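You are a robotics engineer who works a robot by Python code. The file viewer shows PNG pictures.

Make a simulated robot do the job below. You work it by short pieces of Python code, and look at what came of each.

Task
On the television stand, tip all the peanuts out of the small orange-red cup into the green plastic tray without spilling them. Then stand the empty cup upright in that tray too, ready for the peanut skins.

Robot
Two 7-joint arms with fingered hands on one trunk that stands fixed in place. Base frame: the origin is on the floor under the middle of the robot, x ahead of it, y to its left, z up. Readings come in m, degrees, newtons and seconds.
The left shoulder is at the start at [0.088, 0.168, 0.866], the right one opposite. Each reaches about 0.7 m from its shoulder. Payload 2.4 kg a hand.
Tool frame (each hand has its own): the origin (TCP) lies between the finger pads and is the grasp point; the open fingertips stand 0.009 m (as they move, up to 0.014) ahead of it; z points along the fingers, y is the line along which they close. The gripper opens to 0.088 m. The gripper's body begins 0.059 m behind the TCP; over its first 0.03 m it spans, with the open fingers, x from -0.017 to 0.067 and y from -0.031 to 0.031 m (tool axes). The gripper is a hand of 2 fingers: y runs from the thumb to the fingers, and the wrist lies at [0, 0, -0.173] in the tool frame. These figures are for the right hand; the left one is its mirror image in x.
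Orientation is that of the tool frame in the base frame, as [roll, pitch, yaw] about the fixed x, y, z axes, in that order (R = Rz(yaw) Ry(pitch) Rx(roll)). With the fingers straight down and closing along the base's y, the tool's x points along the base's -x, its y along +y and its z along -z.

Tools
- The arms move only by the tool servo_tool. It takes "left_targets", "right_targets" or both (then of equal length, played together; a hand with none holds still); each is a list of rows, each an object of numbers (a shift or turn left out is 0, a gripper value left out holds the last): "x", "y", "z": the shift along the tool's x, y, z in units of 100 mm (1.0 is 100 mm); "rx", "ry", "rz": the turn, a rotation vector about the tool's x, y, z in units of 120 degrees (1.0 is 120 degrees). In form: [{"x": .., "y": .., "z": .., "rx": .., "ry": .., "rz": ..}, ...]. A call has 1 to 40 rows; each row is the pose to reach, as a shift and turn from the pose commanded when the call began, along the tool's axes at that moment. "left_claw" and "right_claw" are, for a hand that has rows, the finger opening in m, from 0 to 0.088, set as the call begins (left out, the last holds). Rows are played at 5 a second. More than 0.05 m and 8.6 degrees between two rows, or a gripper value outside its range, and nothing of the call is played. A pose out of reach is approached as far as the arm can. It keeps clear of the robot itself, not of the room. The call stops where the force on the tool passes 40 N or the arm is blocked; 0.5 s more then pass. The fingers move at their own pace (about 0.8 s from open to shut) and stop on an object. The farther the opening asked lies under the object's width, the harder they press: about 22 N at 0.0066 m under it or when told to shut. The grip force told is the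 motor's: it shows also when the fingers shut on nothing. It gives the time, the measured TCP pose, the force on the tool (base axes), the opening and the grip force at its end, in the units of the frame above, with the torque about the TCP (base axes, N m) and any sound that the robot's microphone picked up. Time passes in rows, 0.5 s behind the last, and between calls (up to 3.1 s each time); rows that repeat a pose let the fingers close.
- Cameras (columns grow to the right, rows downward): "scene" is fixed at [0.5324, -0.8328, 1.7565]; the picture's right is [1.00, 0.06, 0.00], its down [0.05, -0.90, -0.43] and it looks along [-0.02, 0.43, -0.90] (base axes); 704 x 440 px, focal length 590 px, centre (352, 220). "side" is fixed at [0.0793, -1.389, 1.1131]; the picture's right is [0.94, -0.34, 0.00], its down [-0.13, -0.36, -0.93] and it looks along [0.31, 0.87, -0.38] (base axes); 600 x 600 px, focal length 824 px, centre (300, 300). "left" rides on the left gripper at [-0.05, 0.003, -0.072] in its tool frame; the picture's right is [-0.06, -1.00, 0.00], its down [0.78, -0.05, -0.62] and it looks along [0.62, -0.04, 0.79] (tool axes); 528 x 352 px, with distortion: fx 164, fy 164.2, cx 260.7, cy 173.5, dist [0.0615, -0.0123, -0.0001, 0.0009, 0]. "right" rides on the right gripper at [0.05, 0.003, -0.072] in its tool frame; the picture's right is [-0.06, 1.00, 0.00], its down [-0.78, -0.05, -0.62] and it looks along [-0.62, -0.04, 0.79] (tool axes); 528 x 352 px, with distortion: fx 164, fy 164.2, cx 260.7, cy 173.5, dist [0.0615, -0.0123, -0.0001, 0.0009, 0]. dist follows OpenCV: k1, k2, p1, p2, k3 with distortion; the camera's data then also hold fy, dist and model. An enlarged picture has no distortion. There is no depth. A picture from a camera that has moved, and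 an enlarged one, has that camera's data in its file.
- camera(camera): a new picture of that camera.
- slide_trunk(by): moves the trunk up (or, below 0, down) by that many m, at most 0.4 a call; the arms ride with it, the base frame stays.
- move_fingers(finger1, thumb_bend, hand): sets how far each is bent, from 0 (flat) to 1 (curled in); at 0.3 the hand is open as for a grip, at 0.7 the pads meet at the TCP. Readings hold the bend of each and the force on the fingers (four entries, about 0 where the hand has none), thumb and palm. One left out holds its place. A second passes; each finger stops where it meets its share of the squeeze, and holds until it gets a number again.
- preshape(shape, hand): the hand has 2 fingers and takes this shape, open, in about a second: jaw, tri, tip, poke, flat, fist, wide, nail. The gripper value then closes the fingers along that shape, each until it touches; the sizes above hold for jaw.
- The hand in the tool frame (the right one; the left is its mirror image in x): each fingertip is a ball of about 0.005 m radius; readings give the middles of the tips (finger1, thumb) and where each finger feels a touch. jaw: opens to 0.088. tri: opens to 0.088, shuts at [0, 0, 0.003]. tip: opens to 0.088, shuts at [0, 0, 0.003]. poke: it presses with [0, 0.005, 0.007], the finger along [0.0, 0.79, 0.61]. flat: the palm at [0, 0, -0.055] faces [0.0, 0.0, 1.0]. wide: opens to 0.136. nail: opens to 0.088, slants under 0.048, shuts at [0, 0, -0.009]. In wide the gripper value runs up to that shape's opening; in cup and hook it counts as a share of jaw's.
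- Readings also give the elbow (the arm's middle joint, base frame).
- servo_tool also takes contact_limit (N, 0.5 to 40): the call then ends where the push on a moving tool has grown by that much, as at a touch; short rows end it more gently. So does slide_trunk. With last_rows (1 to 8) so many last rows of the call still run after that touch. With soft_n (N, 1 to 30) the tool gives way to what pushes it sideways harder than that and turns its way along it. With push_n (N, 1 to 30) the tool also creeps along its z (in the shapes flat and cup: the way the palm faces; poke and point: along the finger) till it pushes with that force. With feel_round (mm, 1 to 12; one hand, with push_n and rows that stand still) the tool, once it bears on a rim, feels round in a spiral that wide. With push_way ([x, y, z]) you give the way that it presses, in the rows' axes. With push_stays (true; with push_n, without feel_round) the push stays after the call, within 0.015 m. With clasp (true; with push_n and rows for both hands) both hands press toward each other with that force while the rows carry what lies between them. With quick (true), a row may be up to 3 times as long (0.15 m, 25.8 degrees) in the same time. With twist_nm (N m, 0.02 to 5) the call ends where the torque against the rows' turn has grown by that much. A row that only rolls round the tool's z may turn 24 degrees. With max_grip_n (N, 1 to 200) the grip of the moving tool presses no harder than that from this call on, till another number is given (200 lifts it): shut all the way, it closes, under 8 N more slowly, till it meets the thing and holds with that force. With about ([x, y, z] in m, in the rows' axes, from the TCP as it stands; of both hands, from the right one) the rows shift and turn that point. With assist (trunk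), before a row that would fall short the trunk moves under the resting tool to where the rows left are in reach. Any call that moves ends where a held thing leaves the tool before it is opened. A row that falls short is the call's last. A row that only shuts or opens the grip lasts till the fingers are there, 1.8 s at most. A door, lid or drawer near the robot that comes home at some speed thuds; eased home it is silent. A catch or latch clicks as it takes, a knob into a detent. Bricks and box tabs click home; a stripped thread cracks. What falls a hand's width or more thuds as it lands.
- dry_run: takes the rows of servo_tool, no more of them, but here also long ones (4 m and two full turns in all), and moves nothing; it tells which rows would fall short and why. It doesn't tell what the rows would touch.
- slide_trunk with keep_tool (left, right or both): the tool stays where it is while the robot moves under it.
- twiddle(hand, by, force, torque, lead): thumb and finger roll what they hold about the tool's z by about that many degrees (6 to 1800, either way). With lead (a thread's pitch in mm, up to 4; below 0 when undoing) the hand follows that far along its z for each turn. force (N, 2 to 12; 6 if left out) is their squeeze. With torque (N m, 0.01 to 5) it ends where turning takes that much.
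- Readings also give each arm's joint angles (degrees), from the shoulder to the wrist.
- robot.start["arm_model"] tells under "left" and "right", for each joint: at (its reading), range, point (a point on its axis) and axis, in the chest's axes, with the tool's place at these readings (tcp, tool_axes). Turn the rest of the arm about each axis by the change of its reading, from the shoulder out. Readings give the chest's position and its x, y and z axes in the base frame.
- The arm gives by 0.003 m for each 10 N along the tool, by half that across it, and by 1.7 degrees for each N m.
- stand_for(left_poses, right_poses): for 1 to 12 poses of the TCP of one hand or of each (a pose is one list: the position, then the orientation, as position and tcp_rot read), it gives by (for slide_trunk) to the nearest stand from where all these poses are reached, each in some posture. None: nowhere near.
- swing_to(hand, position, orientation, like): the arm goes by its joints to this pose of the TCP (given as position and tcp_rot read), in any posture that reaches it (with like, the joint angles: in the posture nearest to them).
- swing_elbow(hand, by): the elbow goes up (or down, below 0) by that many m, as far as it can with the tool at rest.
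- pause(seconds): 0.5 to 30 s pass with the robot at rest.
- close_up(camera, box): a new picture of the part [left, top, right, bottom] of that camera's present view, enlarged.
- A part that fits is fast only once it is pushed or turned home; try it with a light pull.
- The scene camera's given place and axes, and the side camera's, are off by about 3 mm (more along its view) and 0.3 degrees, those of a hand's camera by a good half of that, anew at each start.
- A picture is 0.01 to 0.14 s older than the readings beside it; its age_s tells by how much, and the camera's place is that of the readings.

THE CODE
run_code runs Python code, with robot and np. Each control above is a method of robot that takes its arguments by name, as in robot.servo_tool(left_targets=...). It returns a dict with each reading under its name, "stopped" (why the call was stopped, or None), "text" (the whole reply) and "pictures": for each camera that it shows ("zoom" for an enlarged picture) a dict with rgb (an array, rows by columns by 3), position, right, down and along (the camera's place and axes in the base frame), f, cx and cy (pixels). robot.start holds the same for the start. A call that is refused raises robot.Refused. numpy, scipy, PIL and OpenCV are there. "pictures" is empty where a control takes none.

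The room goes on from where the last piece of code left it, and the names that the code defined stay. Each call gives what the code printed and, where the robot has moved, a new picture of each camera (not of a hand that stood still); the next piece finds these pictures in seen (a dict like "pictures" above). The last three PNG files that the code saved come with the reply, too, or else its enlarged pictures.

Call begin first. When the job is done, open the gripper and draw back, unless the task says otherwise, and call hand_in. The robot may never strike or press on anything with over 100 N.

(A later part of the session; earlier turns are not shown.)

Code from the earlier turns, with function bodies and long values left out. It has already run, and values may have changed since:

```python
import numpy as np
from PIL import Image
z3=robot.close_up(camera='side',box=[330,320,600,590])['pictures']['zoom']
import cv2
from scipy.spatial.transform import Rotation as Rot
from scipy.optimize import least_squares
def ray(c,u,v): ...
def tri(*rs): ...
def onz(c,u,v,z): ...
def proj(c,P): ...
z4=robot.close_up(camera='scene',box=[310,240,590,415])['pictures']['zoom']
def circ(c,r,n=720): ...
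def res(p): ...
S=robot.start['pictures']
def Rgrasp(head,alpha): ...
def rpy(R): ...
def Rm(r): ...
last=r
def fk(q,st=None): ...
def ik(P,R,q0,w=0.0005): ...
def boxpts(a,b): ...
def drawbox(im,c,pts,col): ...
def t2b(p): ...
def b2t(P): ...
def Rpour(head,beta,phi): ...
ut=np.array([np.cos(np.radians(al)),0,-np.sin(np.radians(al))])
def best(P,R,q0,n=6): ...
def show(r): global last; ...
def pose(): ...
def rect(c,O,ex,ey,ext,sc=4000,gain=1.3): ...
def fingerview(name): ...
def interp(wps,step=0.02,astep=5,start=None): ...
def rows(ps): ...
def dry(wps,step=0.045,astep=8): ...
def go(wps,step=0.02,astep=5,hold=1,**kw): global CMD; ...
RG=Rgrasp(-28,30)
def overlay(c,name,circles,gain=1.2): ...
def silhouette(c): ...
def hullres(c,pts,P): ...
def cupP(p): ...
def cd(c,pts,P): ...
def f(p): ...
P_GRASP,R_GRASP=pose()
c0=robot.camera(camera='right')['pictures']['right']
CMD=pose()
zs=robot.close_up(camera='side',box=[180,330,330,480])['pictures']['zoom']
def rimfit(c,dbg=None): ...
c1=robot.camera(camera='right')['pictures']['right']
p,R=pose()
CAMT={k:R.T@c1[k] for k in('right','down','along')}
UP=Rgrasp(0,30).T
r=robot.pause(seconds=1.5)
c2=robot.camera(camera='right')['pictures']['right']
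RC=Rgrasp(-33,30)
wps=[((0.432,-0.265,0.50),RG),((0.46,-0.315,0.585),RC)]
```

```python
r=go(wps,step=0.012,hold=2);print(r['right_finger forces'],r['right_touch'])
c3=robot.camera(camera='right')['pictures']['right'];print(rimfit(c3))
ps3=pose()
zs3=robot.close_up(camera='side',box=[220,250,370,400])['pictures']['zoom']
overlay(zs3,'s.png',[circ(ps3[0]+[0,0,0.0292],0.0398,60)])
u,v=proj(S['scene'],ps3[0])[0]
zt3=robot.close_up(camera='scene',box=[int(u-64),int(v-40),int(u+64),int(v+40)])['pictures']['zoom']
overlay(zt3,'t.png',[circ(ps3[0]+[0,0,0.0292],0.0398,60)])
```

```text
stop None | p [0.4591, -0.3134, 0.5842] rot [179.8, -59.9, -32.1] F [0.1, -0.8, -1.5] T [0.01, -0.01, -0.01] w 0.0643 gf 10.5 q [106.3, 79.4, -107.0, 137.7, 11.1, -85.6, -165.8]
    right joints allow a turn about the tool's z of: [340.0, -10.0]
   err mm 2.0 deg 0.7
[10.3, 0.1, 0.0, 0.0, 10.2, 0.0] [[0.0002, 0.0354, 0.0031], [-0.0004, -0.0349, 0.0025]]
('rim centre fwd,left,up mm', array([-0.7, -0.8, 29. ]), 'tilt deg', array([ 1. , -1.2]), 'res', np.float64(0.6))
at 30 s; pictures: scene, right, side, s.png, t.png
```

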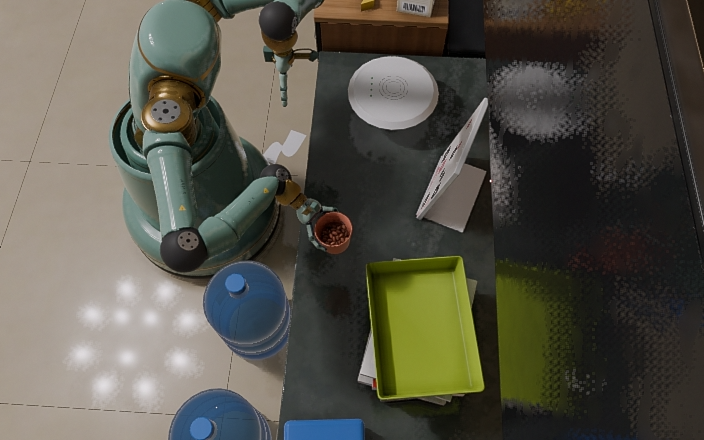

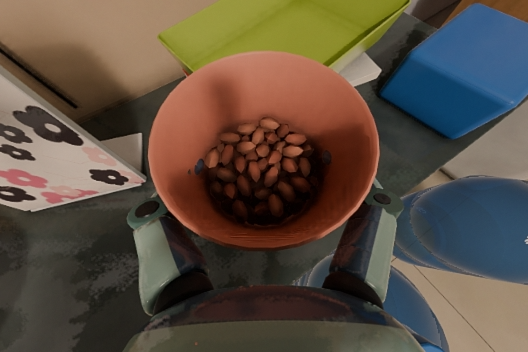

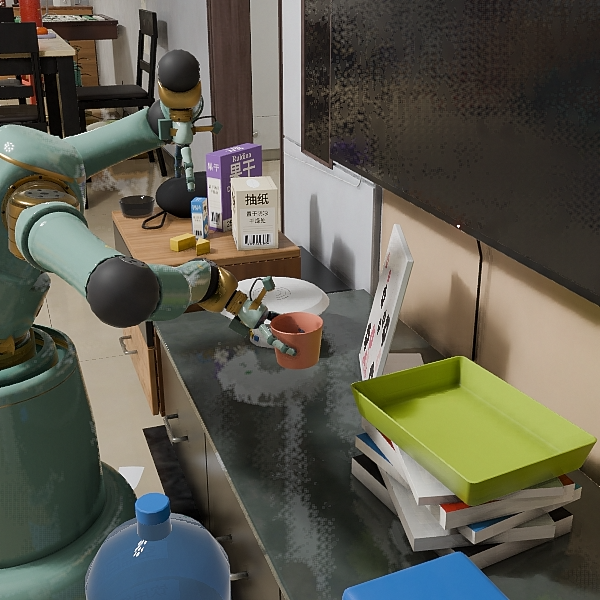

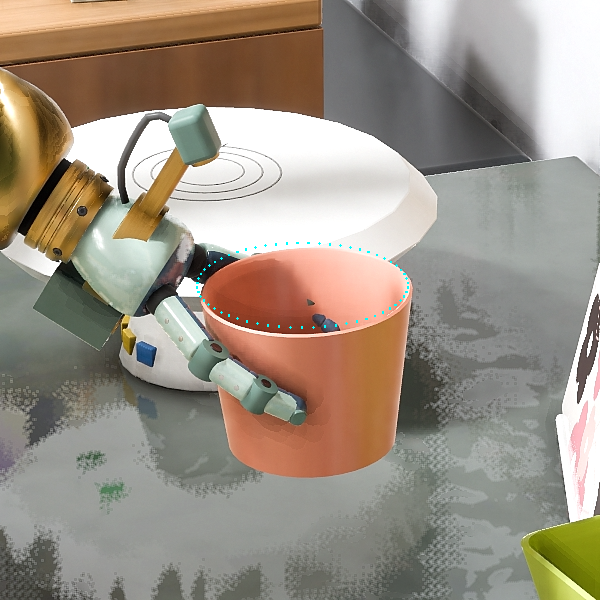

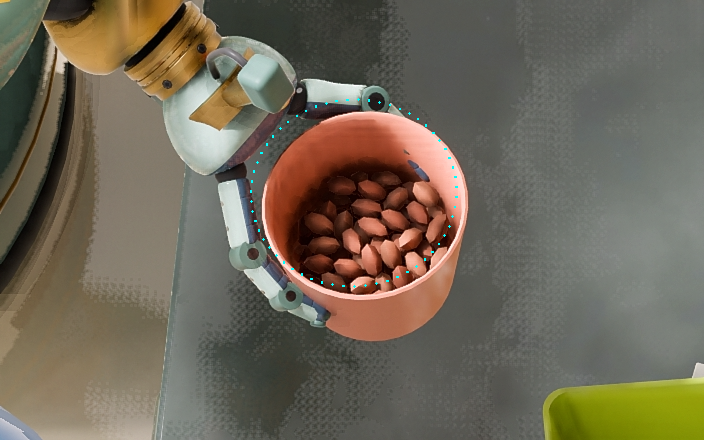

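```python
r=go([((0.55,-0.40,0.588),RC),((0.64,-0.46,0.585),Rgrasp(-30,30))],step=0.013,hold=2);print(r['right_finger forces'],r['right_touch'])
c4=robot.camera(camera='right')['pictures']['right'];print(rimfit(c4))
ps4=pose()
u,v=proj(S['side'],ps4[0])[0]
zs4=robot.close_up(camera='side',box=[int(u-90),int(v-70),int(u+60),int(v+80)])['pictures']['zoom']
overlay(zs4,'s.png',[circ(ps4[0]+[0,0,0.0292],0.0398,60),circ(ps4[0]+[0,0,-0.034],0.032,60)],1.0)
u,v=proj(S['scene'],ps4[0])[0]
zt4=robot.close_up(camera='scene',box=[int(u-64),int(v-40),int(u+64),int(v+40)])['pictures']['zoom']
overlay(zt4,'t.png',[circ(ps4[0]+[0,0,0.0292],0.0398,60)],1.0)
```

```text
stop None | p [0.6416, -0.4596, 0.5846] rot [179.7, -60.2, -29.6] F [-0.1, 0.1, -1.4] T [0.01, 0.04, -0.01] w 0.0643 gf 10.3 q [125.1, 56.1, -133.9, 70.0, 31.3, -31.5, -173.5]
    right joints allow a turn about the tool's z of: [360.0, 0.0]
   err mm 1.7 deg 0.3
[10.3, 0.1, 0.0, 0.1, 10.4, 0.1] [[-0.0003, 0.0353, 0.003], [-0.0002, -0.0356, 0.0021]]
('rim centre fwd,left,up mm', array([-0.5, -0.9, 29.1]), 'tilt deg', array([ 1.5, -1.1]), 'res', np.float64(0.41))
at 34 s; pictures: scene, right, side, s.png, t.png
```

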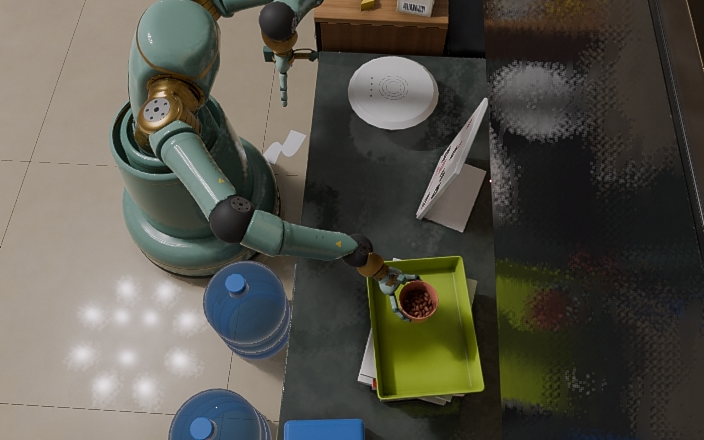

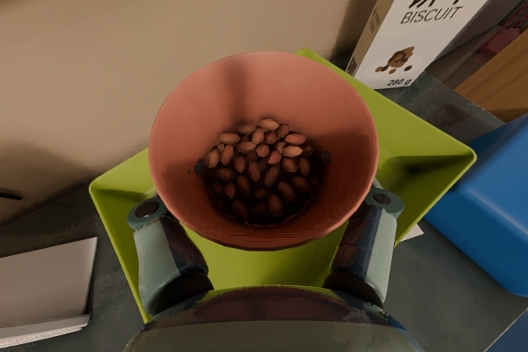

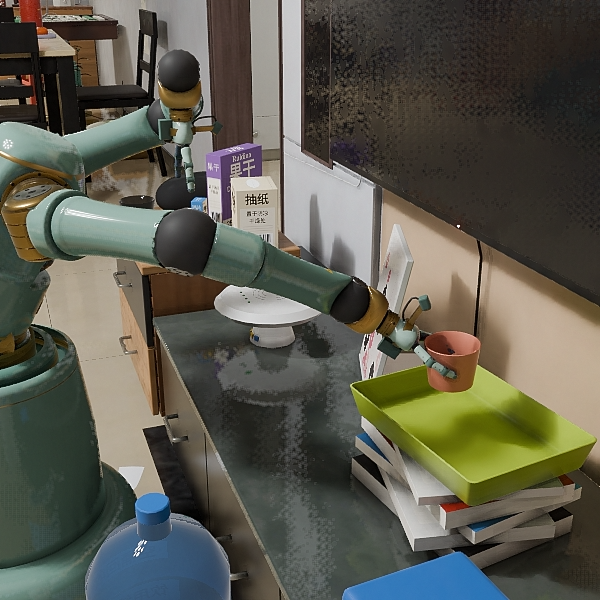

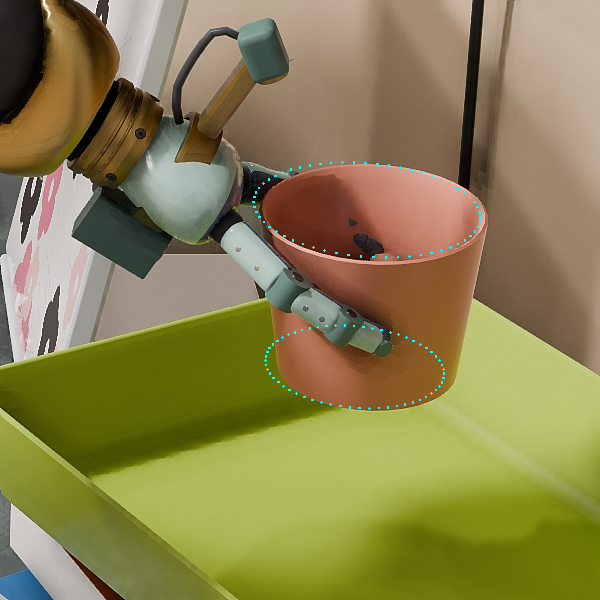

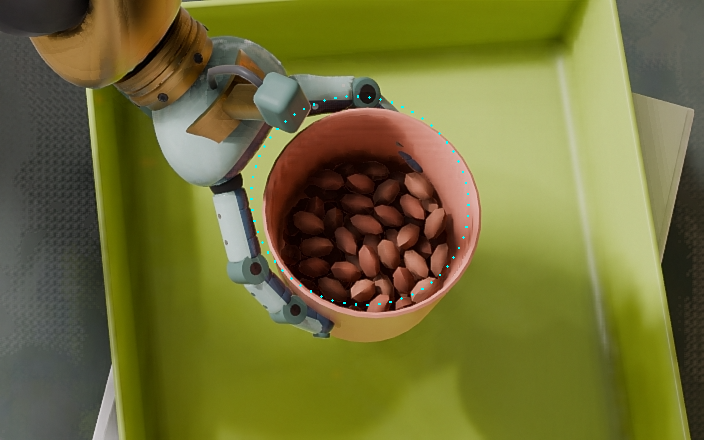

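```python
def fix(c):
    c=dict(c)
    if abs(c['position'][2]-1.7565)<1e-3: c['cx']+=c['f']*11/3244;c['cy']+=c['f']*11/3244
    elif abs(c['position'][2]-1.1131)<1e-3: c['cx']+=c['f']*5/3297;c['cy']+=c['f']*5/3297
    return c
hc={'far-right':(88,186),'near-right':(302,48),'near-left':(479,155)}
C4=[]
for k,(a,b) in {'far-left':((141,58),(44,143)),'far-right':((382,40),(290,79)),'near-right':((439,380),(595,266)),'near-left':((171,400),(318,363))}.items():
    rs=[ray(fix(z4),*a),ray(fix(z3),*b)]
    print(k,tri(*rs),tri(*rs,ray(c4,*hc[k])) if k in hc else '')
    C4.append(tri(*rs)[0])
C4=np.array(C4);print(C4.mean(0),np.linalg.norm(C4-np.roll(C4,1,0),axis=1))
print('floor',tri(ray(fix(z4),361,78),ray(fix(z3),290,147)))
```

```text
far-left (array([ 0.5329, -0.3482,  0.5121]), [0.0005, 0.0005]) 
far-right (array([ 0.7478, -0.3172,  0.5114]), [0.0016, 0.0016]) (array([ 0.7477, -0.3161,  0.5103]), [0.0022, 0.0012, 0.0013])
near-right (array([ 0.7877, -0.6154,  0.5145]), [0.0011, 0.0011]) (array([ 0.7899, -0.6129,  0.5114]), [0.0027, 0.0015, 0.0018])
near-left (array([ 0.5725, -0.6453,  0.5145]), [0.002, 0.002]) (array([ 0.5723, -0.6445,  0.5132]), [0.0015, 0.0026, 0.0012])
[ 0.6602 -0.4815  0.5131] [0.2997 0.2171 0.3009 0.2172]
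floor (array([ 0.7367, -0.3391,  0.4675]), [0.0003, 0.0003])
at 34 s; pictures: none, as the robot has not moved
```

```python
TCEN=np.array([0.6605,-0.481,0.468]);TY=np.radians(7.8);RT=Rot.from_euler('z',TY).as_matrix()
def grid(a,b,n=4): return np.array(np.meshgrid(*[np.linspace(a[i],b[i],n) for i in range(3)])).reshape(3,-1).T
def sph(c,r): 
    v=np.random.default_rng(1).normal(size=(150,3));return np.array(c)+r*v/np.linalg.norm(v,axis=1)[:,None]
parts={'cup':np.concatenate([circ([0,0,h],0.032+(h+0.035)/0.064*0.008,48) for h in np.linspace(-0.035,0.029,4)])@UP.T,
'fingers':np.r_[grid((-0.008,0.03,-0.035),(0.008,0.05,0.01)),grid((-0.008,-0.05,-0.035),(0.008,-0.03,0.01))],
'body':grid((-0.018,-0.031,-0.091),(0.018,0.031,-0.055)),
'cam':grid((0.018,-0.011,-0.095),(0.067,0.014,-0.062)),
'box':grid((-0.044,-0.013,-0.098),(-0.02,0.013,-0.065),5),
'wrist':np.r_[sph((0,0,-0.102),0.023),sph((0,0,-0.14),0.035),sph((0,0,-0.173),0.036)]}
def clear(P,R):
    out={}
    for k,v in parts.items():
        X=b2t(v@R.T+P);z=X[:,2]
        e=np.maximum(np.abs(X[:,0])-0.1085,np.abs(X[:,1])-0.150) # >0 outside rim
        A=np.array([-0.018,0.0]);B=np.array([-0.001,0.045]);Q=np.stack([e,z],1)
        t=np.clip((Q-A)@(B-A)/((B-A)@(B-A)),0,1);dw=np.linalg.norm(Q-A-t[:,None]*(B-A),axis=1)
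        out[k]=int(round(1000*min(dw.min(),z.min())))
    return out
def lip(P,R):
    u=R@ut;d=-(np.array([0,0,1])-u*u[2]);d/=np.linalg.norm(d)+1e-9
    return P+0.029*u+0.04*d
KP=np.array([ # phi, head, beta, tx, ty, tz
[0,-30,30,-0.016,0.024,0.117],
[25,-26,30,-0.002,0.005,0.100],
[50,-23,29,0.005,-0.008,0.082],
[80,-21,28,0.006,-0.016,0.070],
[105,-21,26,0.005,-0.021,0.068],
[120,-21,24,0.002,-0.025,0.070],
[135,-21,21,0.000,-0.028,0.076],
[148,-22,18,0.000,-0.028,0.084],
[160,-23,14,0.000,-0.028,0.095]])
def pp(phi):
    v=[np.interp(phi,KP[:,0],KP[:,i]) for i in range(1,6)]
    return t2b(v[2:]),Rpour(v[0],v[1],phi)
q=np.array(last['right_joint angles'])
for phi in KP[:,0]:
    P,R=pp(phi);u=R@ut;q,e=ik(P,R,q)
    print(phi,'tilt',np.degrees(np.arccos(np.clip(u[2],-1,1))).round(),'dir',np.degrees(np.arctan2(u[1],u[0])).round(),'lip',b2t(lip(P,R))[0].round(3),clear(P,R),q.round(),round(e,2))
dry([pp(f) for f in KP[1:,0]])
```

```text
0.0 tilt 0.0 dir 165.0 lip [-0.016  0.024  0.146] {'cup': 70, 'fingers': 87, 'body': 88, 'cam': 128, 'box': 70, 'wrist': 103} [ 127.   53. -141.   68.   32.  -29. -169.] 0.0
25.0 tilt 22.0 dir -122.0 lip [-0.033 -0.032  0.112] {'cup': 56, 'fingers': 66, 'body': 71, 'cam': 109, 'box': 65, 'wrist': 88} [ 117.   52. -131.   55.   37.  -19. -155.] 0.0
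50.0 tilt 43.0 dir -127.0 lip [-0.03  -0.043  0.076] {'cup': 35, 'fingers': 39, 'body': 57, 'cam': 87, 'box': 62, 'wrist': 70} [ 107.   49. -122.   42.   45.  -10. -144.] 0.0
80.0 tilt 68.0 dir -135.0 lip [-0.027 -0.041  0.043] {'cup': 27, 'fingers': 21, 'body': 48, 'cam': 61, 'box': 69, 'wrist': 57} [ 104.   45. -128.   33.   66.   -2. -129.] 0.0
105.0 tilt 89.0 dir -144.0 lip [-0.021 -0.035  0.029] {'cup': 29, 'fingers': 18, 'body': 39, 'cam': 31, 'box': 74, 'wrist': 50} [  99.   46. -114.   30.   72.   -2. -120.] 0.0
120.0 tilt 101.0 dir -151.0 lip [-0.017 -0.032  0.025] {'cup': 25, 'fingers': 23, 'body': 38, 'cam': 17, 'box': 76, 'wrist': 47} [  92.   48.  -92.   31.   59.   -4. -110.] 0.0
135.0 tilt 113.0 dir -159.0 lip [-0.011 -0.03   0.028] {'cup': 28, 'fingers': 34, 'body': 41, 'cam': 8, 'box': 81, 'wrist': 47} [  84.   49.  -69.   33.   47.   -6. -100.] 0.0
148.0 tilt 123.0 dir -169.0 lip [-0.003 -0.028  0.035] {'cup': 35, 'fingers': 49, 'body': 49, 'cam': 7, 'box': 88, 'wrist': 50} [ 76.  47. -46.  37.  32.  -9. -89.] 0.0
160.0 tilt 132.0 dir -180.0 lip [ 0.005 -0.029  0.046] {'cup': 46, 'fingers': 69, 'body': 59, 'cam': 12, 'box': 96, 'wrist': 50} [ 70.  44. -27.  40.  22. -10. -82.] 0.0
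22 every row is in reach
right fingertips at the last pose, as now bent (base frame): [[0.678, -0.475, 0.552], [0.657, -0.543, 0.577]]
at 34 s; pictures: scene, side
```

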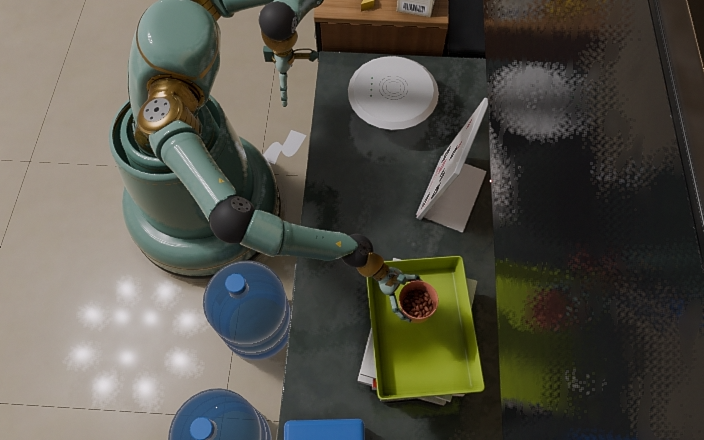

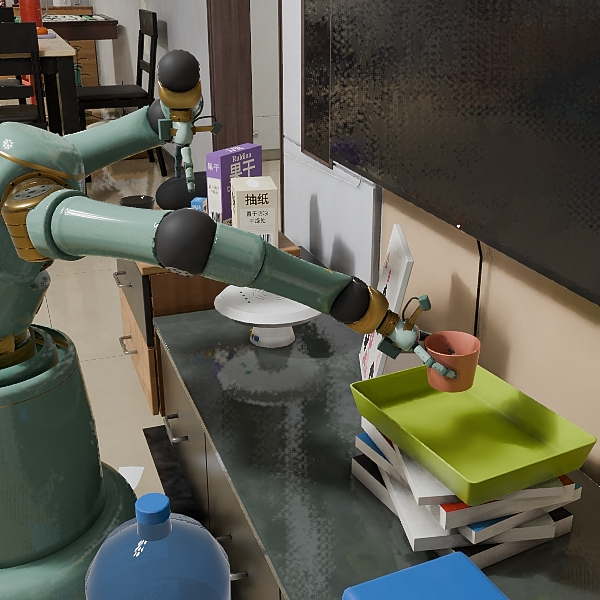

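```python
KP=np.array([ # phi, head, beta, tx, ty, tz
[0,-30,30,-0.016,0.024,0.117],
[25,-26,30,-0.002,0.005,0.100],
[50,-23,29,0.005,-0.008,0.083],
[80,-21,28,0.006,-0.016,0.072],
[105,-21,26,0.006,-0.020,0.069],
[120,-21,25,0.005,-0.023,0.072],
[135,-21,23,0.005,-0.025,0.081],
[148,-22,19,0.004,-0.026,0.091],
[160,-23,15,0.003,-0.026,0.101]])
for phi in KP[:,0]:
    P,R=pp(phi);u=R@ut;print(phi,np.degrees(np.arccos(np.clip(u[2],-1,1))).round(),b2t(lip(P,R))[0].round(3),clear(P,R))
r=go([pp(f) for f in (25,50,76)],step=0.008,astep=3,hold=2);print(r['right_finger forces'],r['right_touch'])
def look(box=(340,310,600,520)):
    print('clear',clear(*pose()))
    a=robot.close_up(camera='side',box=list(box))['pictures']['zoom']
    b=robot.close_up(camera='scene',box=[300,245,556,405])['pictures']['zoom']
    return a,b
c5=robot.camera(camera='right')['pictures']['right'];print(rimfit(c5))
_=look()
```

```text
0.0 0.0 [-0.016  0.024  0.146] {'cup': 70, 'fingers': 87, 'body': 88, 'cam': 128, 'box': 70, 'wrist': 103}
25.0 22.0 [-0.033 -0.032  0.112] {'cup': 56, 'fingers': 66, 'body': 71, 'cam': 109, 'box': 65, 'wrist': 88}
50.0 43.0 [-0.03  -0.043  0.077] {'cup': 36, 'fingers': 40, 'body': 58, 'cam': 87, 'box': 63, 'wrist': 71}
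80.0 68.0 [-0.027 -0.041  0.045] {'cup': 29, 'fingers': 23, 'body': 50, 'cam': 63, 'box': 71, 'wrist': 59}
105.0 89.0 [-0.02  -0.034  0.03 ] {'cup': 30, 'fingers': 19, 'body': 41, 'cam': 32, 'box': 75, 'wrist': 51}
120.0 100.0 [-0.015 -0.031  0.027] {'cup': 27, 'fingers': 25, 'body': 43, 'cam': 21, 'box': 81, 'wrist': 51}
135.0 112.0 [-0.007 -0.028  0.033] {'cup': 33, 'fingers': 39, 'body': 51, 'cam': 18, 'box': 91, 'wrist': 57}
148.0 122.0 [ 0.001 -0.026  0.042] {'cup': 42, 'fingers': 56, 'body': 58, 'cam': 17, 'box': 98, 'wrist': 58}
160.0 131.0 [ 0.007 -0.027  0.052] {'cup': 52, 'fingers': 75, 'body': 67, 'cam': 19, 'box': 104, 'wrist': 58}
stop None | p [0.67, -0.4943, 0.5423] rot [-118.7, -12.6, -104.3] F [-0.3, -0.5, -0.9] T [-0.02, 0.01, 0.03] w 0.0643 gf 10.0 q [101.2, 49.1, -110.9, 37.6, 55.1, -7.4, -136.8]
    right joints allow a turn about the tool's z of: [360.0, -150.0]
   err mm 2.0 deg 0.4
[10.7, 0.0, 0.0, 0.0, 9.8, 0.0] [[0.0002, 0.0345, 0.003], [-0.0004, -0.0353, 0.0028]]
('rim centre fwd,left,up mm', array([-0.5, -0.9, 29.9]), 'tilt deg', array([ 1.6, -0.4]), 'res', np.float64(0.55))
clear {'cup': 31, 'fingers': 25, 'body': 54, 'cam': 70, 'box': 72, 'wrist': 61}
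at 40 s; pictures: scene, right, side, 075_zoom.png, 076_zoom.png
```

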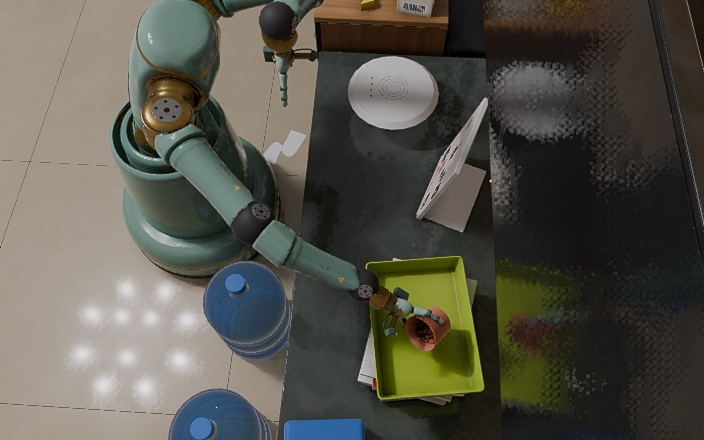

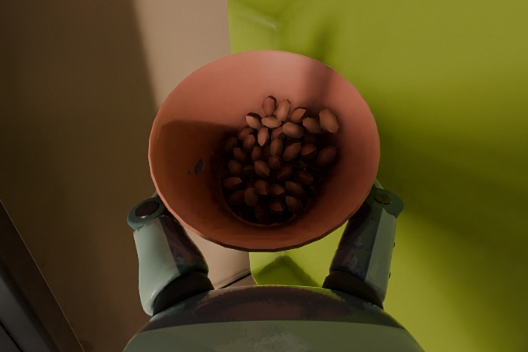

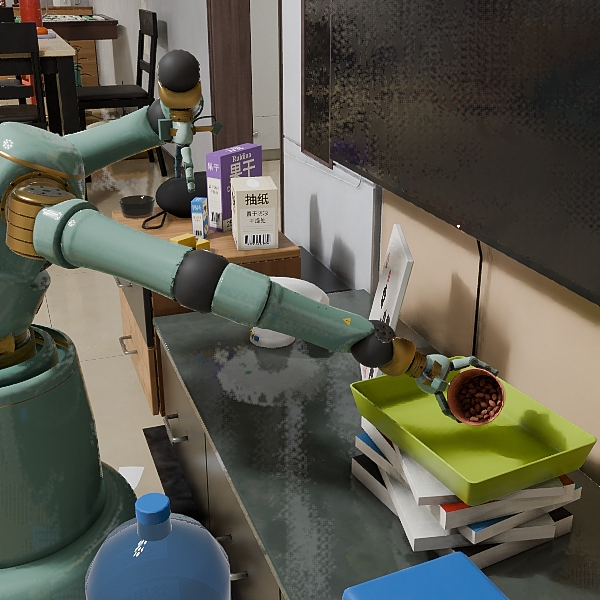

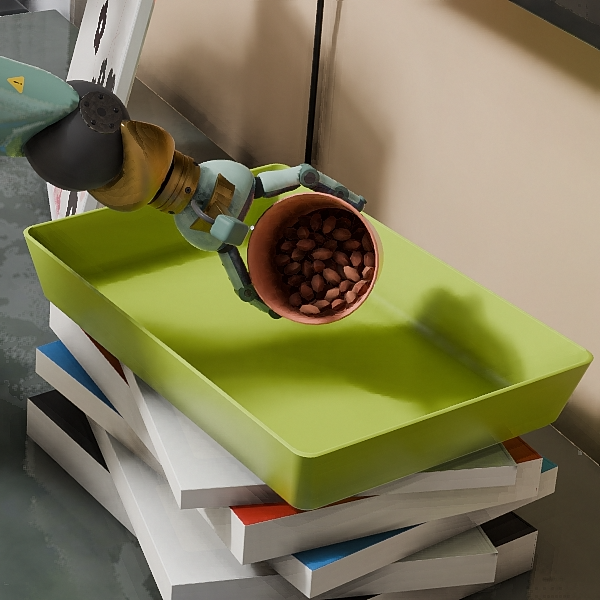

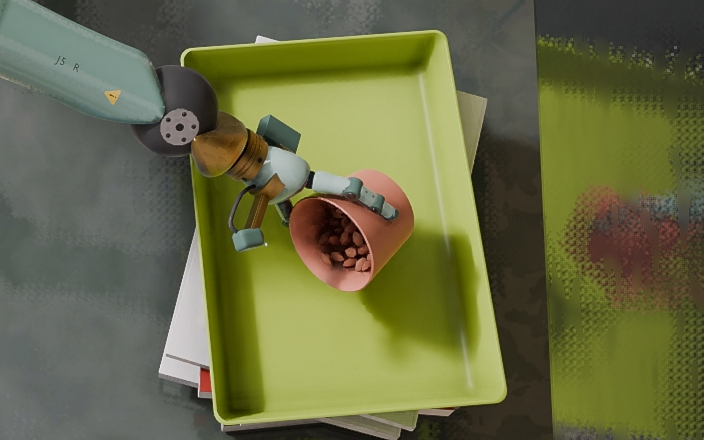

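```python
r=go([pp(f) for f in (80,105,114)],step=0.004,astep=1.3,hold=3);print(r['right_finger forces'],r['right_touch'])
c5=robot.camera(camera='right')['pictures']['right'];print(rimfit(c5))
_=look()
```

```text
stop None | p [0.6712, -0.5014, 0.5403] rot [-117.4, 21.3, -121.5] F [0.6, 0.0, -0.8] T [-0.01, 0.03, 0.03] w 0.0643 gf 10.0 q [94.7, 48.7, -95.9, 33.6, 57.5, -6.3, -112.1]
    right joints allow a turn about the tool's z of: [360.0, -230.0]
   err mm 2.9 deg 0.4
[10.4, 0.1, 0.0, 0.0, 9.4, 0.1] [[0.0003, 0.0345, 0.0027], [-0.0004, -0.035, 0.0028]]
('rim centre fwd,left,up mm', array([-0.7, -0.5, 30.1]), 'tilt deg', array([ 0.5, -1.1]), 'res', np.float64(1.18))
clear {'cup': 30, 'fingers': 24, 'body': 44, 'cam': 28, 'box': 81, 'wrist': 52}
at 50 s; pictures: scene, right, side, 080_zoom.png, 081_zoom.png
```

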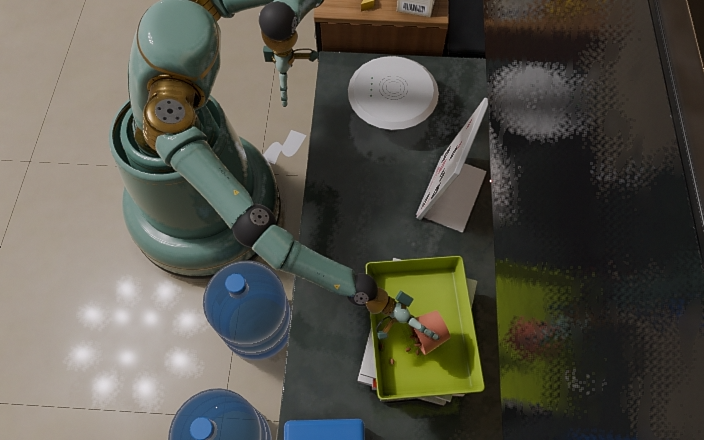

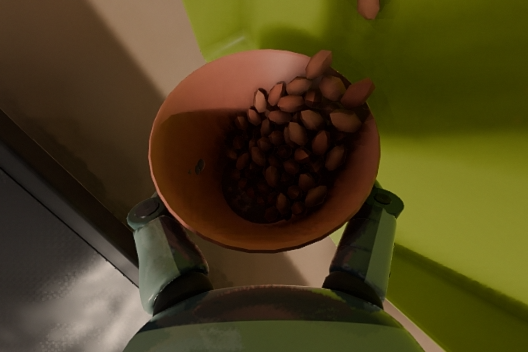

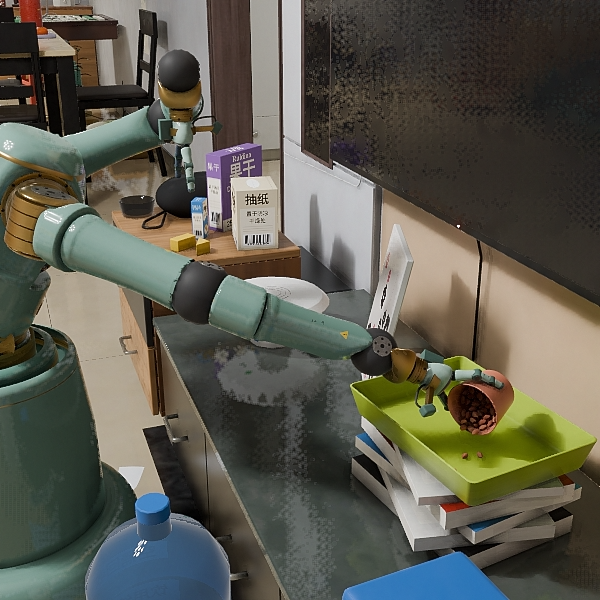

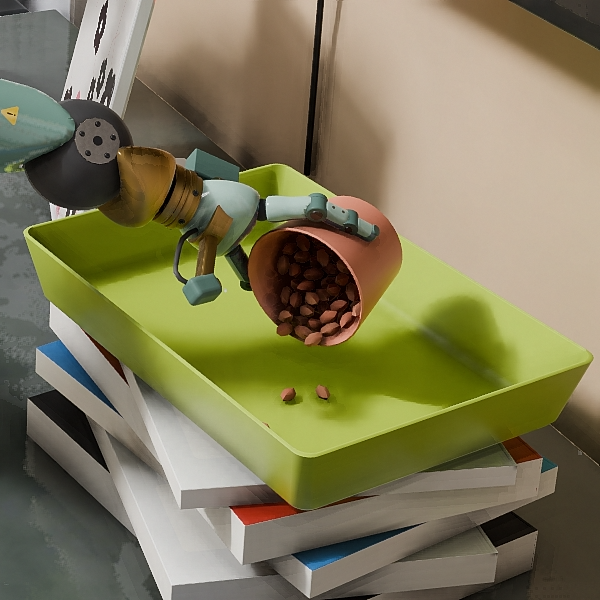

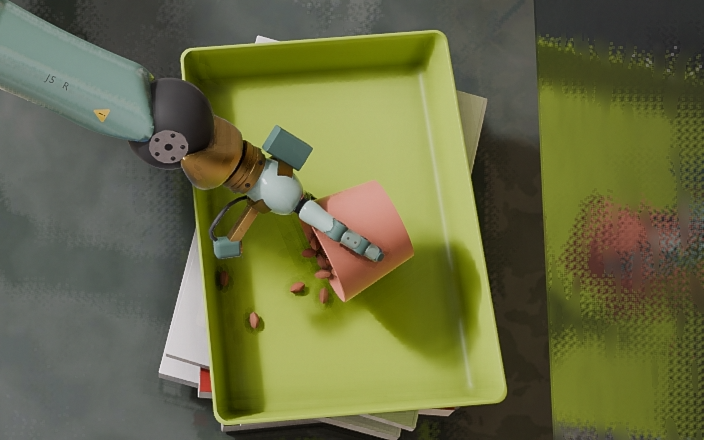

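```python
r=go([pp(f) for f in (120,135)],step=0.003,astep=0.7,hold=3);print(r['right_finger forces'],r['right_touch'])
_=look()
```

```text
stop None | p [0.6705, -0.5054, 0.5504] rot [-120.7, 40.7, -131.8] F [0.4, 0.0, 0.1] T [-0.03, 0.0, 0.01] w 0.0642 gf 9.6 q [88.7, 50.0, -78.1, 35.7, 49.3, -8.0, -96.0]
    right joints allow a turn about the tool's z of: [360.0, -230.0]
   err mm 2.2 deg 0.4
[10.2, 0.0, 0.1, 0.0, 9.8, 0.1] [[-0.0007, 0.0348, 0.0035], [0.0003, -0.0357, 0.0018]]
clear {'cup': 35, 'fingers': 41, 'body': 52, 'cam': 19, 'box': 93, 'wrist': 57}
at 61 s; pictures: scene, right, side, 084_zoom.png, 085_zoom.png
```

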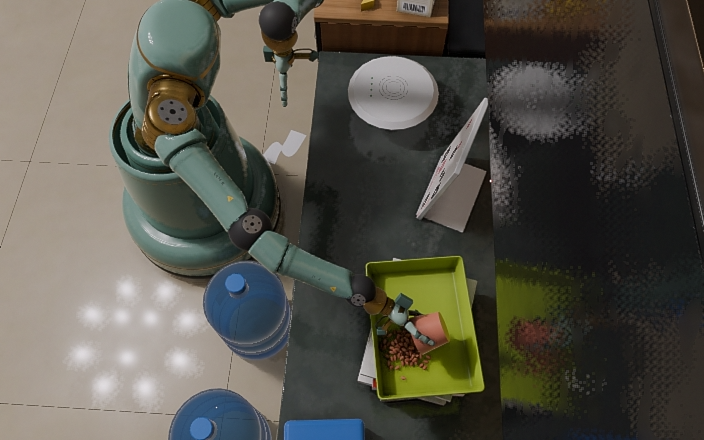

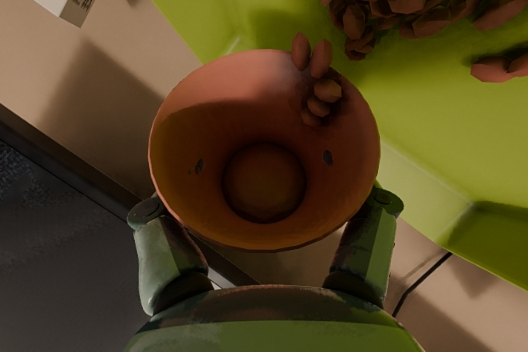

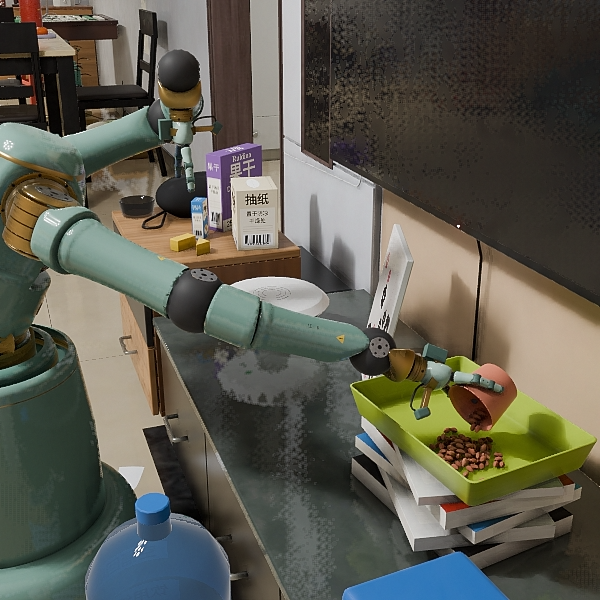

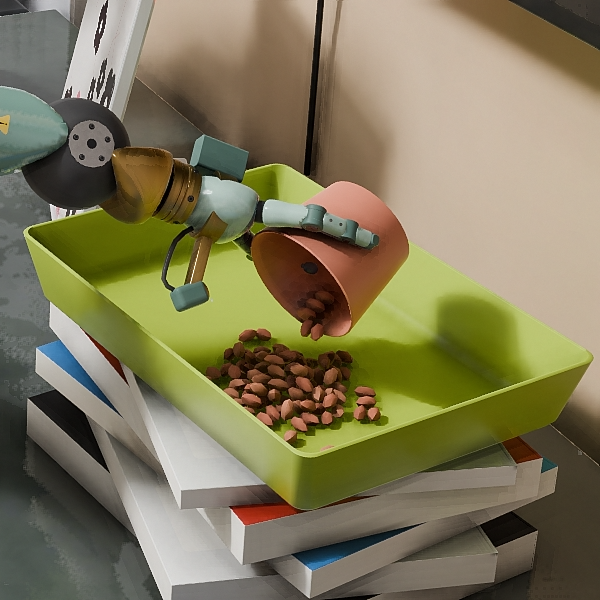

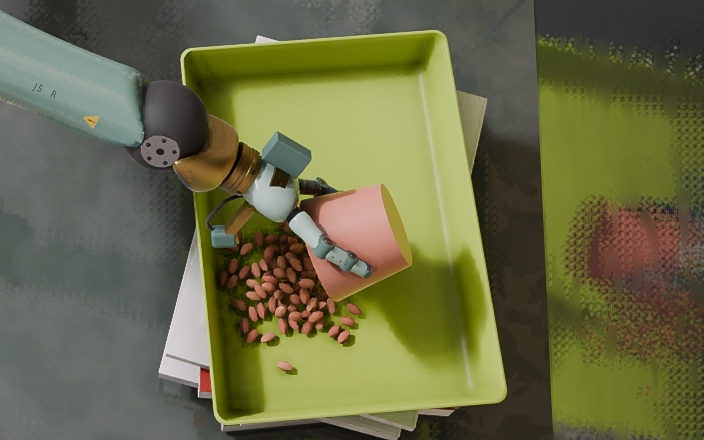

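```python
r=go([pp(f) for f in (148,160)],step=0.003,astep=1.1,hold=4);print(r['right_finger forces'],r['right_touch'])
_=look()
```

```text
stop None | p [0.6668, -0.5051, 0.5696] rot [-127.8, 64.8, -147.9] F [0.0, 0.1, -0.3] T [0.03, -0.01, -0.01] w 0.0639 gf 10.4 q [71.4, 47.8, -35.8, 45.3, 17.3, -13.4, -69.1]
    right joints allow a turn about the tool's z of: [360.0, -230.0]
   err mm 1.4 deg 0.5
[10.0, 0.0, 0.0, 0.0, 9.9, 0.0] [[0.0001, 0.0358, 0.0034], [0.0004, -0.0355, 0.0025]]
clear {'cup': 52, 'fingers': 75, 'body': 67, 'cam': 20, 'box': 105, 'wrist': 58}
at 67 s; pictures: scene, right, side, 088_zoom.png, 089_zoom.png
```

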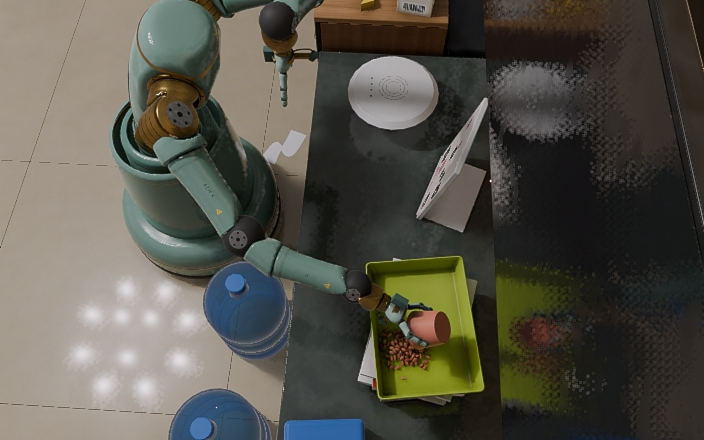

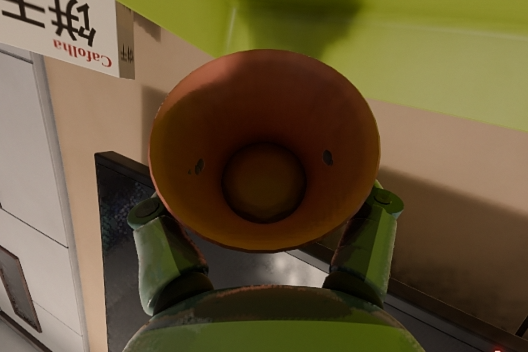

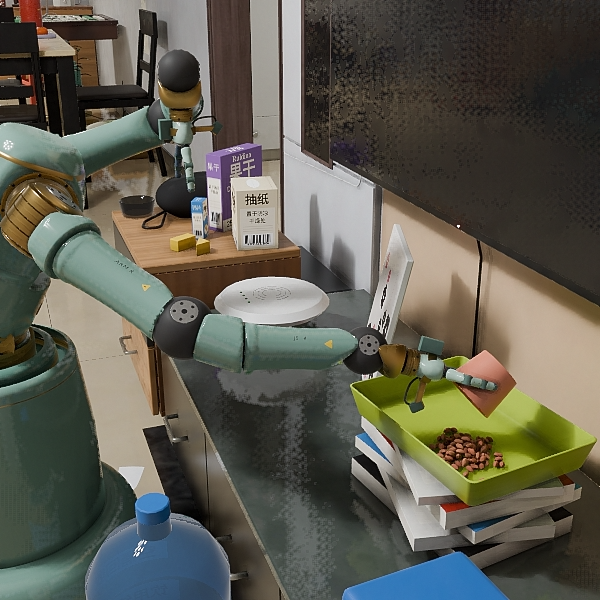

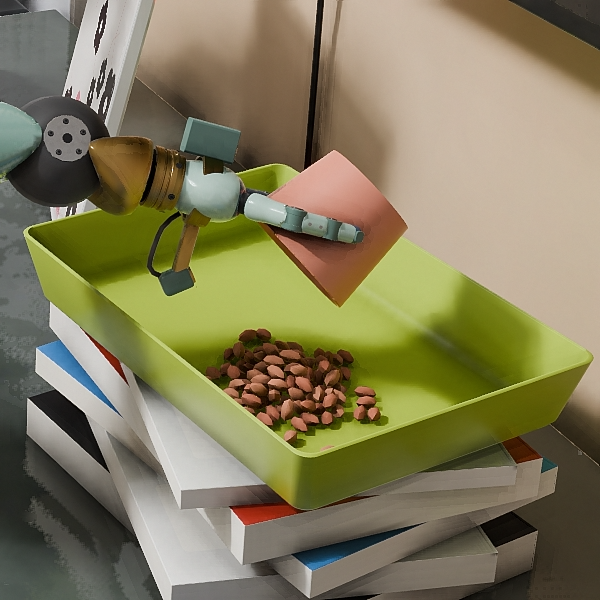

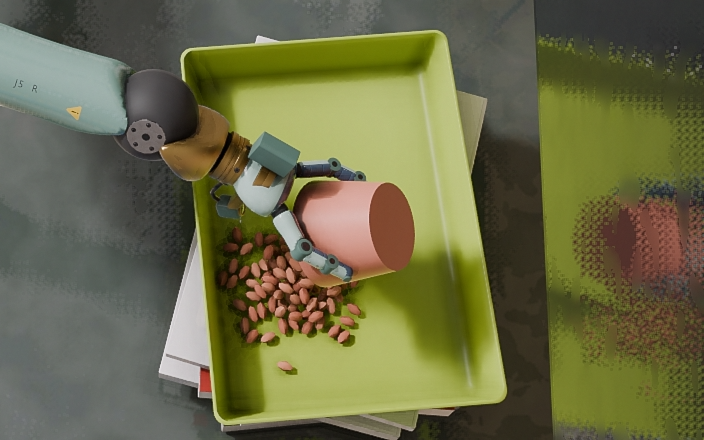

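```python
for tx,ty,h in [(0.03,0.05,-24),(0.035,0.045,-25),(0.035,0.06,-22),(0.025,0.05,-28),(0.03,0.04,-28)]:
    P=t2b((tx,ty,0.035));e,m,q=best(P,Rgrasp(h,30),[110,45,-130,45,25,-20,-160],3);e2,m2,q2=best(P+[0,0,0.06],Rgrasp(h,30),[110,45,-130,45,25,-20,-160],3)
    print(tx,ty,h,P,clear(P,Rgrasp(h,30)),e,q.round(),e2,q2.round())
RP=Rgrasp(-27,30)
wps=[(t2b((0.003,-0.018,0.118)),Rpour(-23,18,145)),(t2b((0.008,0.0,0.112)),Rpour(-24,25,90)),(t2b((0.02,0.03,0.10)),Rpour(-26,29,35)),(t2b((0.03,0.045,0.085)),RP)]
print([min(clear(*a).values()) for a in interp(wps,0.02,8,CMD)])
dry(wps+[(t2b((0.03,0.045,0.03)),RP)])
```

```text
0.03 0.05 -24 [ 0.6834 -0.4274  0.503 ] {'cup': 0, 'fingers': 23, 'body': 33, 'cam': 74, 'box': 29, 'wrist': 35} 0.0 [ 104.   39. -131.   41.   25.  -16. -161.] 0.0 [ 119.   43. -140.   54.   35.  -19. -169.]
0.035 0.045 -25 [ 0.6891 -0.4317  0.503 ] {'cup': 0, 'fingers': 23, 'body': 36, 'cam': 76, 'box': 29, 'wrist': 37} 0.0 [ 103.   36. -135.   35.   33.  -13. -164.] 0.0 [ 119.   40. -143.   49.   40.  -17. -169.]
0.035 0.06 -22 [ 0.687  -0.4168  0.503 ] {'cup': 0, 'fingers': 23, 'body': 27, 'cam': 67, 'box': 23, 'wrist': 32} 0.0 [ 106.   38. -136.   42.   22.  -14. -155.] 0.0 [ 119.   43. -139.   54.   34.  -19. -169.]
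0.025 0.05 -28 [ 0.6785 -0.4281  0.503 ] {'cup': 0, 'fingers': 23, 'body': 30, 'cam': 71, 'box': 25, 'wrist': 31} 0.0 [ 105.   39. -131.   44.   27.  -21. -161.] 0.0 [ 121.   42. -144.   56.   36.  -24. -164.]
0.03 0.04 -28 [ 0.6848 -0.4373  0.503 ] {'cup': 0, 'fingers': 23, 'body': 38, 'cam': 78, 'box': 29, 'wrist': 36} 0.0 [ 104.   36. -133.   36.   34.  -16. -165.] 0.0 [ 119.   40. -144.   50.   41.  -20. -168.]
[29, 41, 44, 49, 54, 60, 64, 63, 62, 60, 59, 59, 58, 56, 55, 54, 52, 50, 48, 46, 44]
23 every row is in reach
right fingertips at the last pose, as now bent (base frame): [[0.67, -0.465, 0.499], [0.704, -0.398, 0.498]]
at 67 s; pictures: scene, side
```

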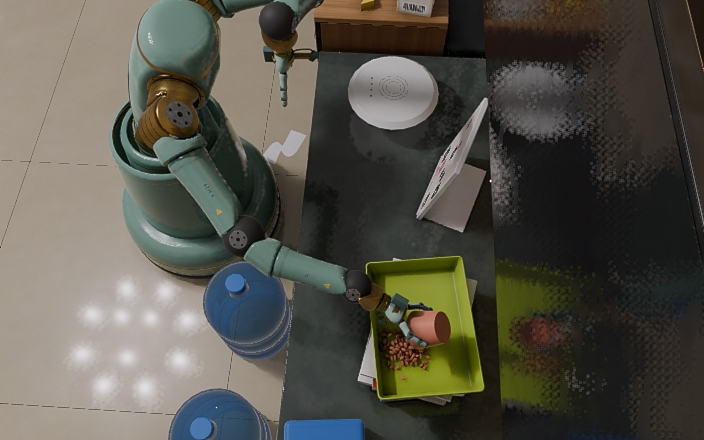

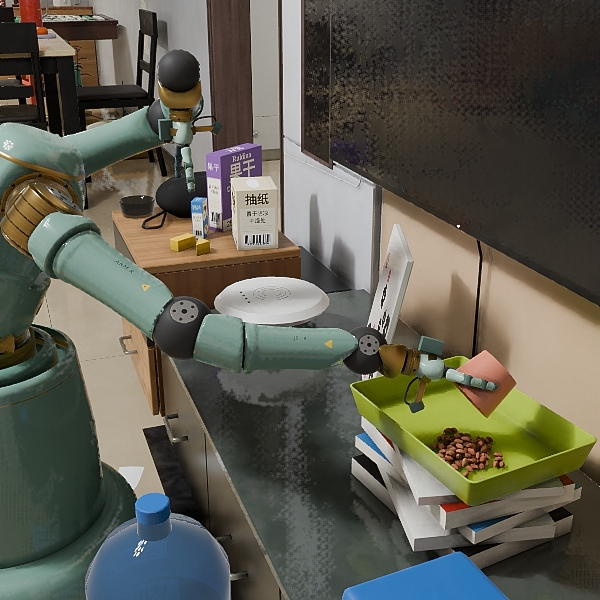

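```python
RP=Rgrasp(-26,30)
wps[-1]=(t2b((0.027,0.048,0.085)),RP)
r=go(wps,step=0.008,astep=5,hold=2);print(r['right_finger forces'],r['right_touch'])
c6=robot.camera(camera='right')['pictures']['right'];print(rimfit(c6))
a,b=look()
p,R=pose()
overlay(fix(a),'s.png',[circ(p+[0,0,0.030],0.0398,60),circ(p+[0,0,-0.033],0.032,60),circ([p[0],p[1],0.468],0.032,60)],1.0)
overlay(fix(b),'t.png',[circ([p[0],p[1],0.468],0.032,60)],1.0)
```

```text
stop None | p [0.6804, -0.427, 0.5558] rot [-179.8, -60.2, -25.8] F [0.5, 0.0, -1.0] T [-0.03, -0.01, 0.01] w 0.0637 gf 10.4 q [115.4, 46.6, -129.3, 57.0, 31.8, -25.1, -173.1]
    right joints allow a turn about the tool's z of: [360.0, -10.0]
   err mm 4.0 deg 0.4
[10.2, 0.0, 0.0, 0.0, 10.1, 0.1] [[0.0003, 0.035, 0.0027], [-0.0001, -0.0345, 0.002]]
('rim centre fwd,left,up mm', array([-0.8, -2.4, 30.6]), 'tilt deg', array([2.5, 0.5]), 'res', np.float64(1.11))
clear {'cup': 48, 'fingers': 58, 'body': 68, 'cam': 110, 'box': 58, 'wrist': 83}
at 75 s; pictures: scene, right, side, s.png, t.png
```

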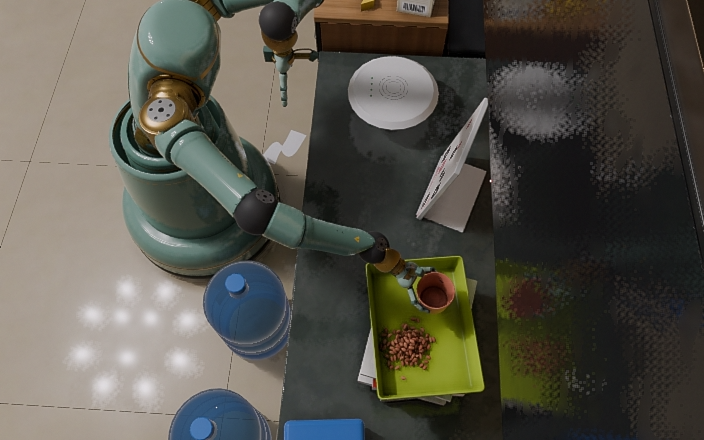

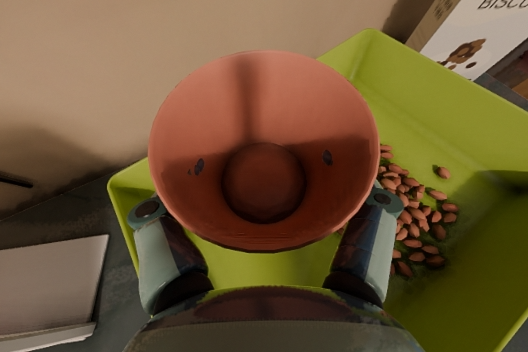

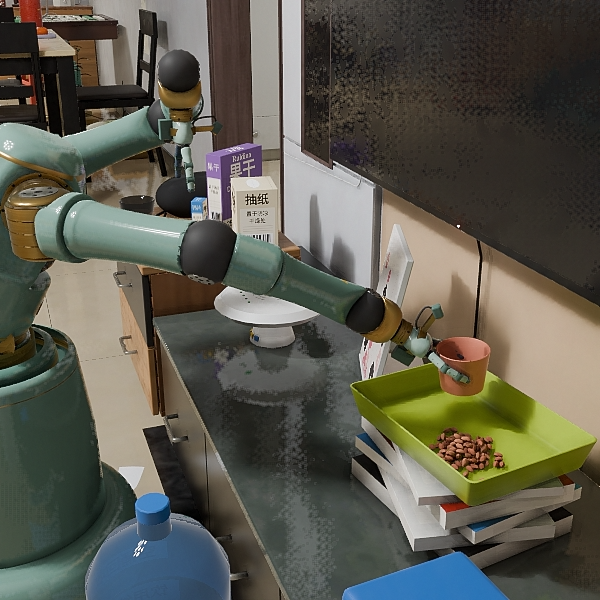

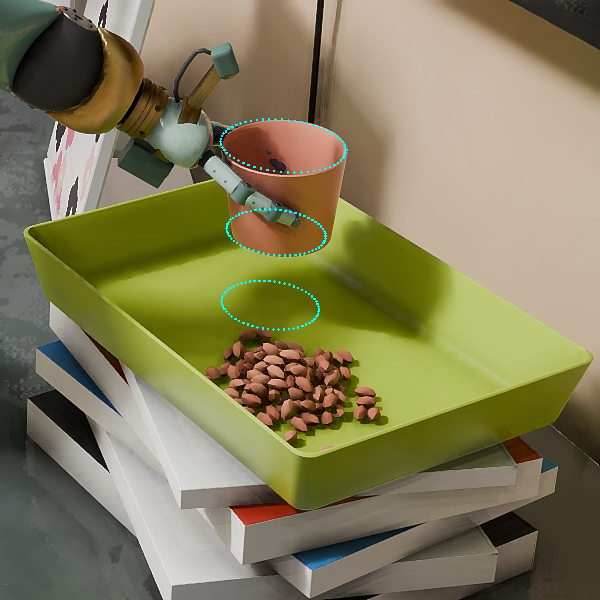

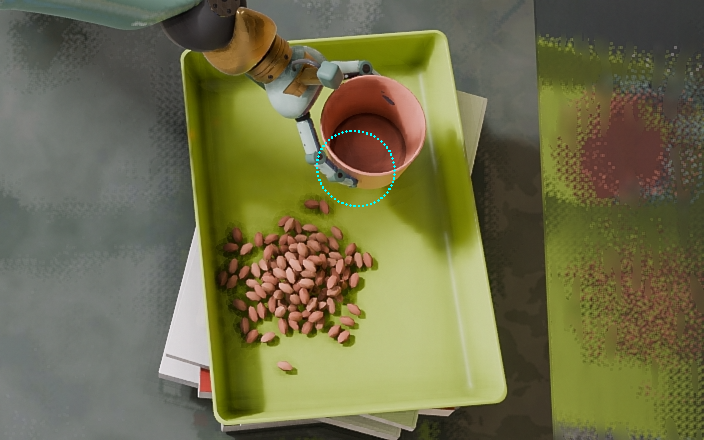

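```python
PL=t2b((0.031,0.058,0.0));print(PL,clear(PL+[0,0,0.033],RP))
CMD=pose()
r=go([(PL+[0,0,0.07],RP),(PL+[0,0,0.047],RP)],step=0.005,hold=2,contact_limit=4)
p,R=pose();print(clear(p,R))
u,v=proj(S['side'],p)[0]
a=robot.close_up(camera='side',box=[int(u-70),int(v-55),int(u+50),int(v+65)])['pictures']['zoom']
overlay(fix(a),'s.png',[circ(p+[0,0,0.030],0.0398,60),circ(p+[0,0,-0.033],0.032,60)],1.0)
c6=robot.camera(camera='right')['pictures']['right'];print(rimfit(c6))
```

```text
[ 0.6833 -0.4193  0.468 ] {'cup': -2, 'fingers': 21, 'body': 24, 'cam': 65, 'box': 19, 'wrist': 28}
stop None | p [0.6837, -0.4203, 0.5144] rot [179.8, -59.7, -26.0] F [0.9, -0.2, -0.4] T [-0.03, -0.03, -0.04] w 0.0637 gf 10.3 q [107.2, 41.9, -126.6, 49.2, 27.4, -23.5, -167.4]
    right joints allow a turn about the tool's z of: [360.0, -20.0]
   err mm 1.2 deg 0.4
{'cup': 11, 'fingers': 34, 'body': 35, 'cam': 75, 'box': 25, 'wrist': 42}
('rim centre fwd,left,up mm', array([-0.6, -1.8, 30.4]), 'tilt deg', array([1.6, 0.3]), 'res', np.float64(1.78))
at 77 s; pictures: scene, right, side, s.png
```

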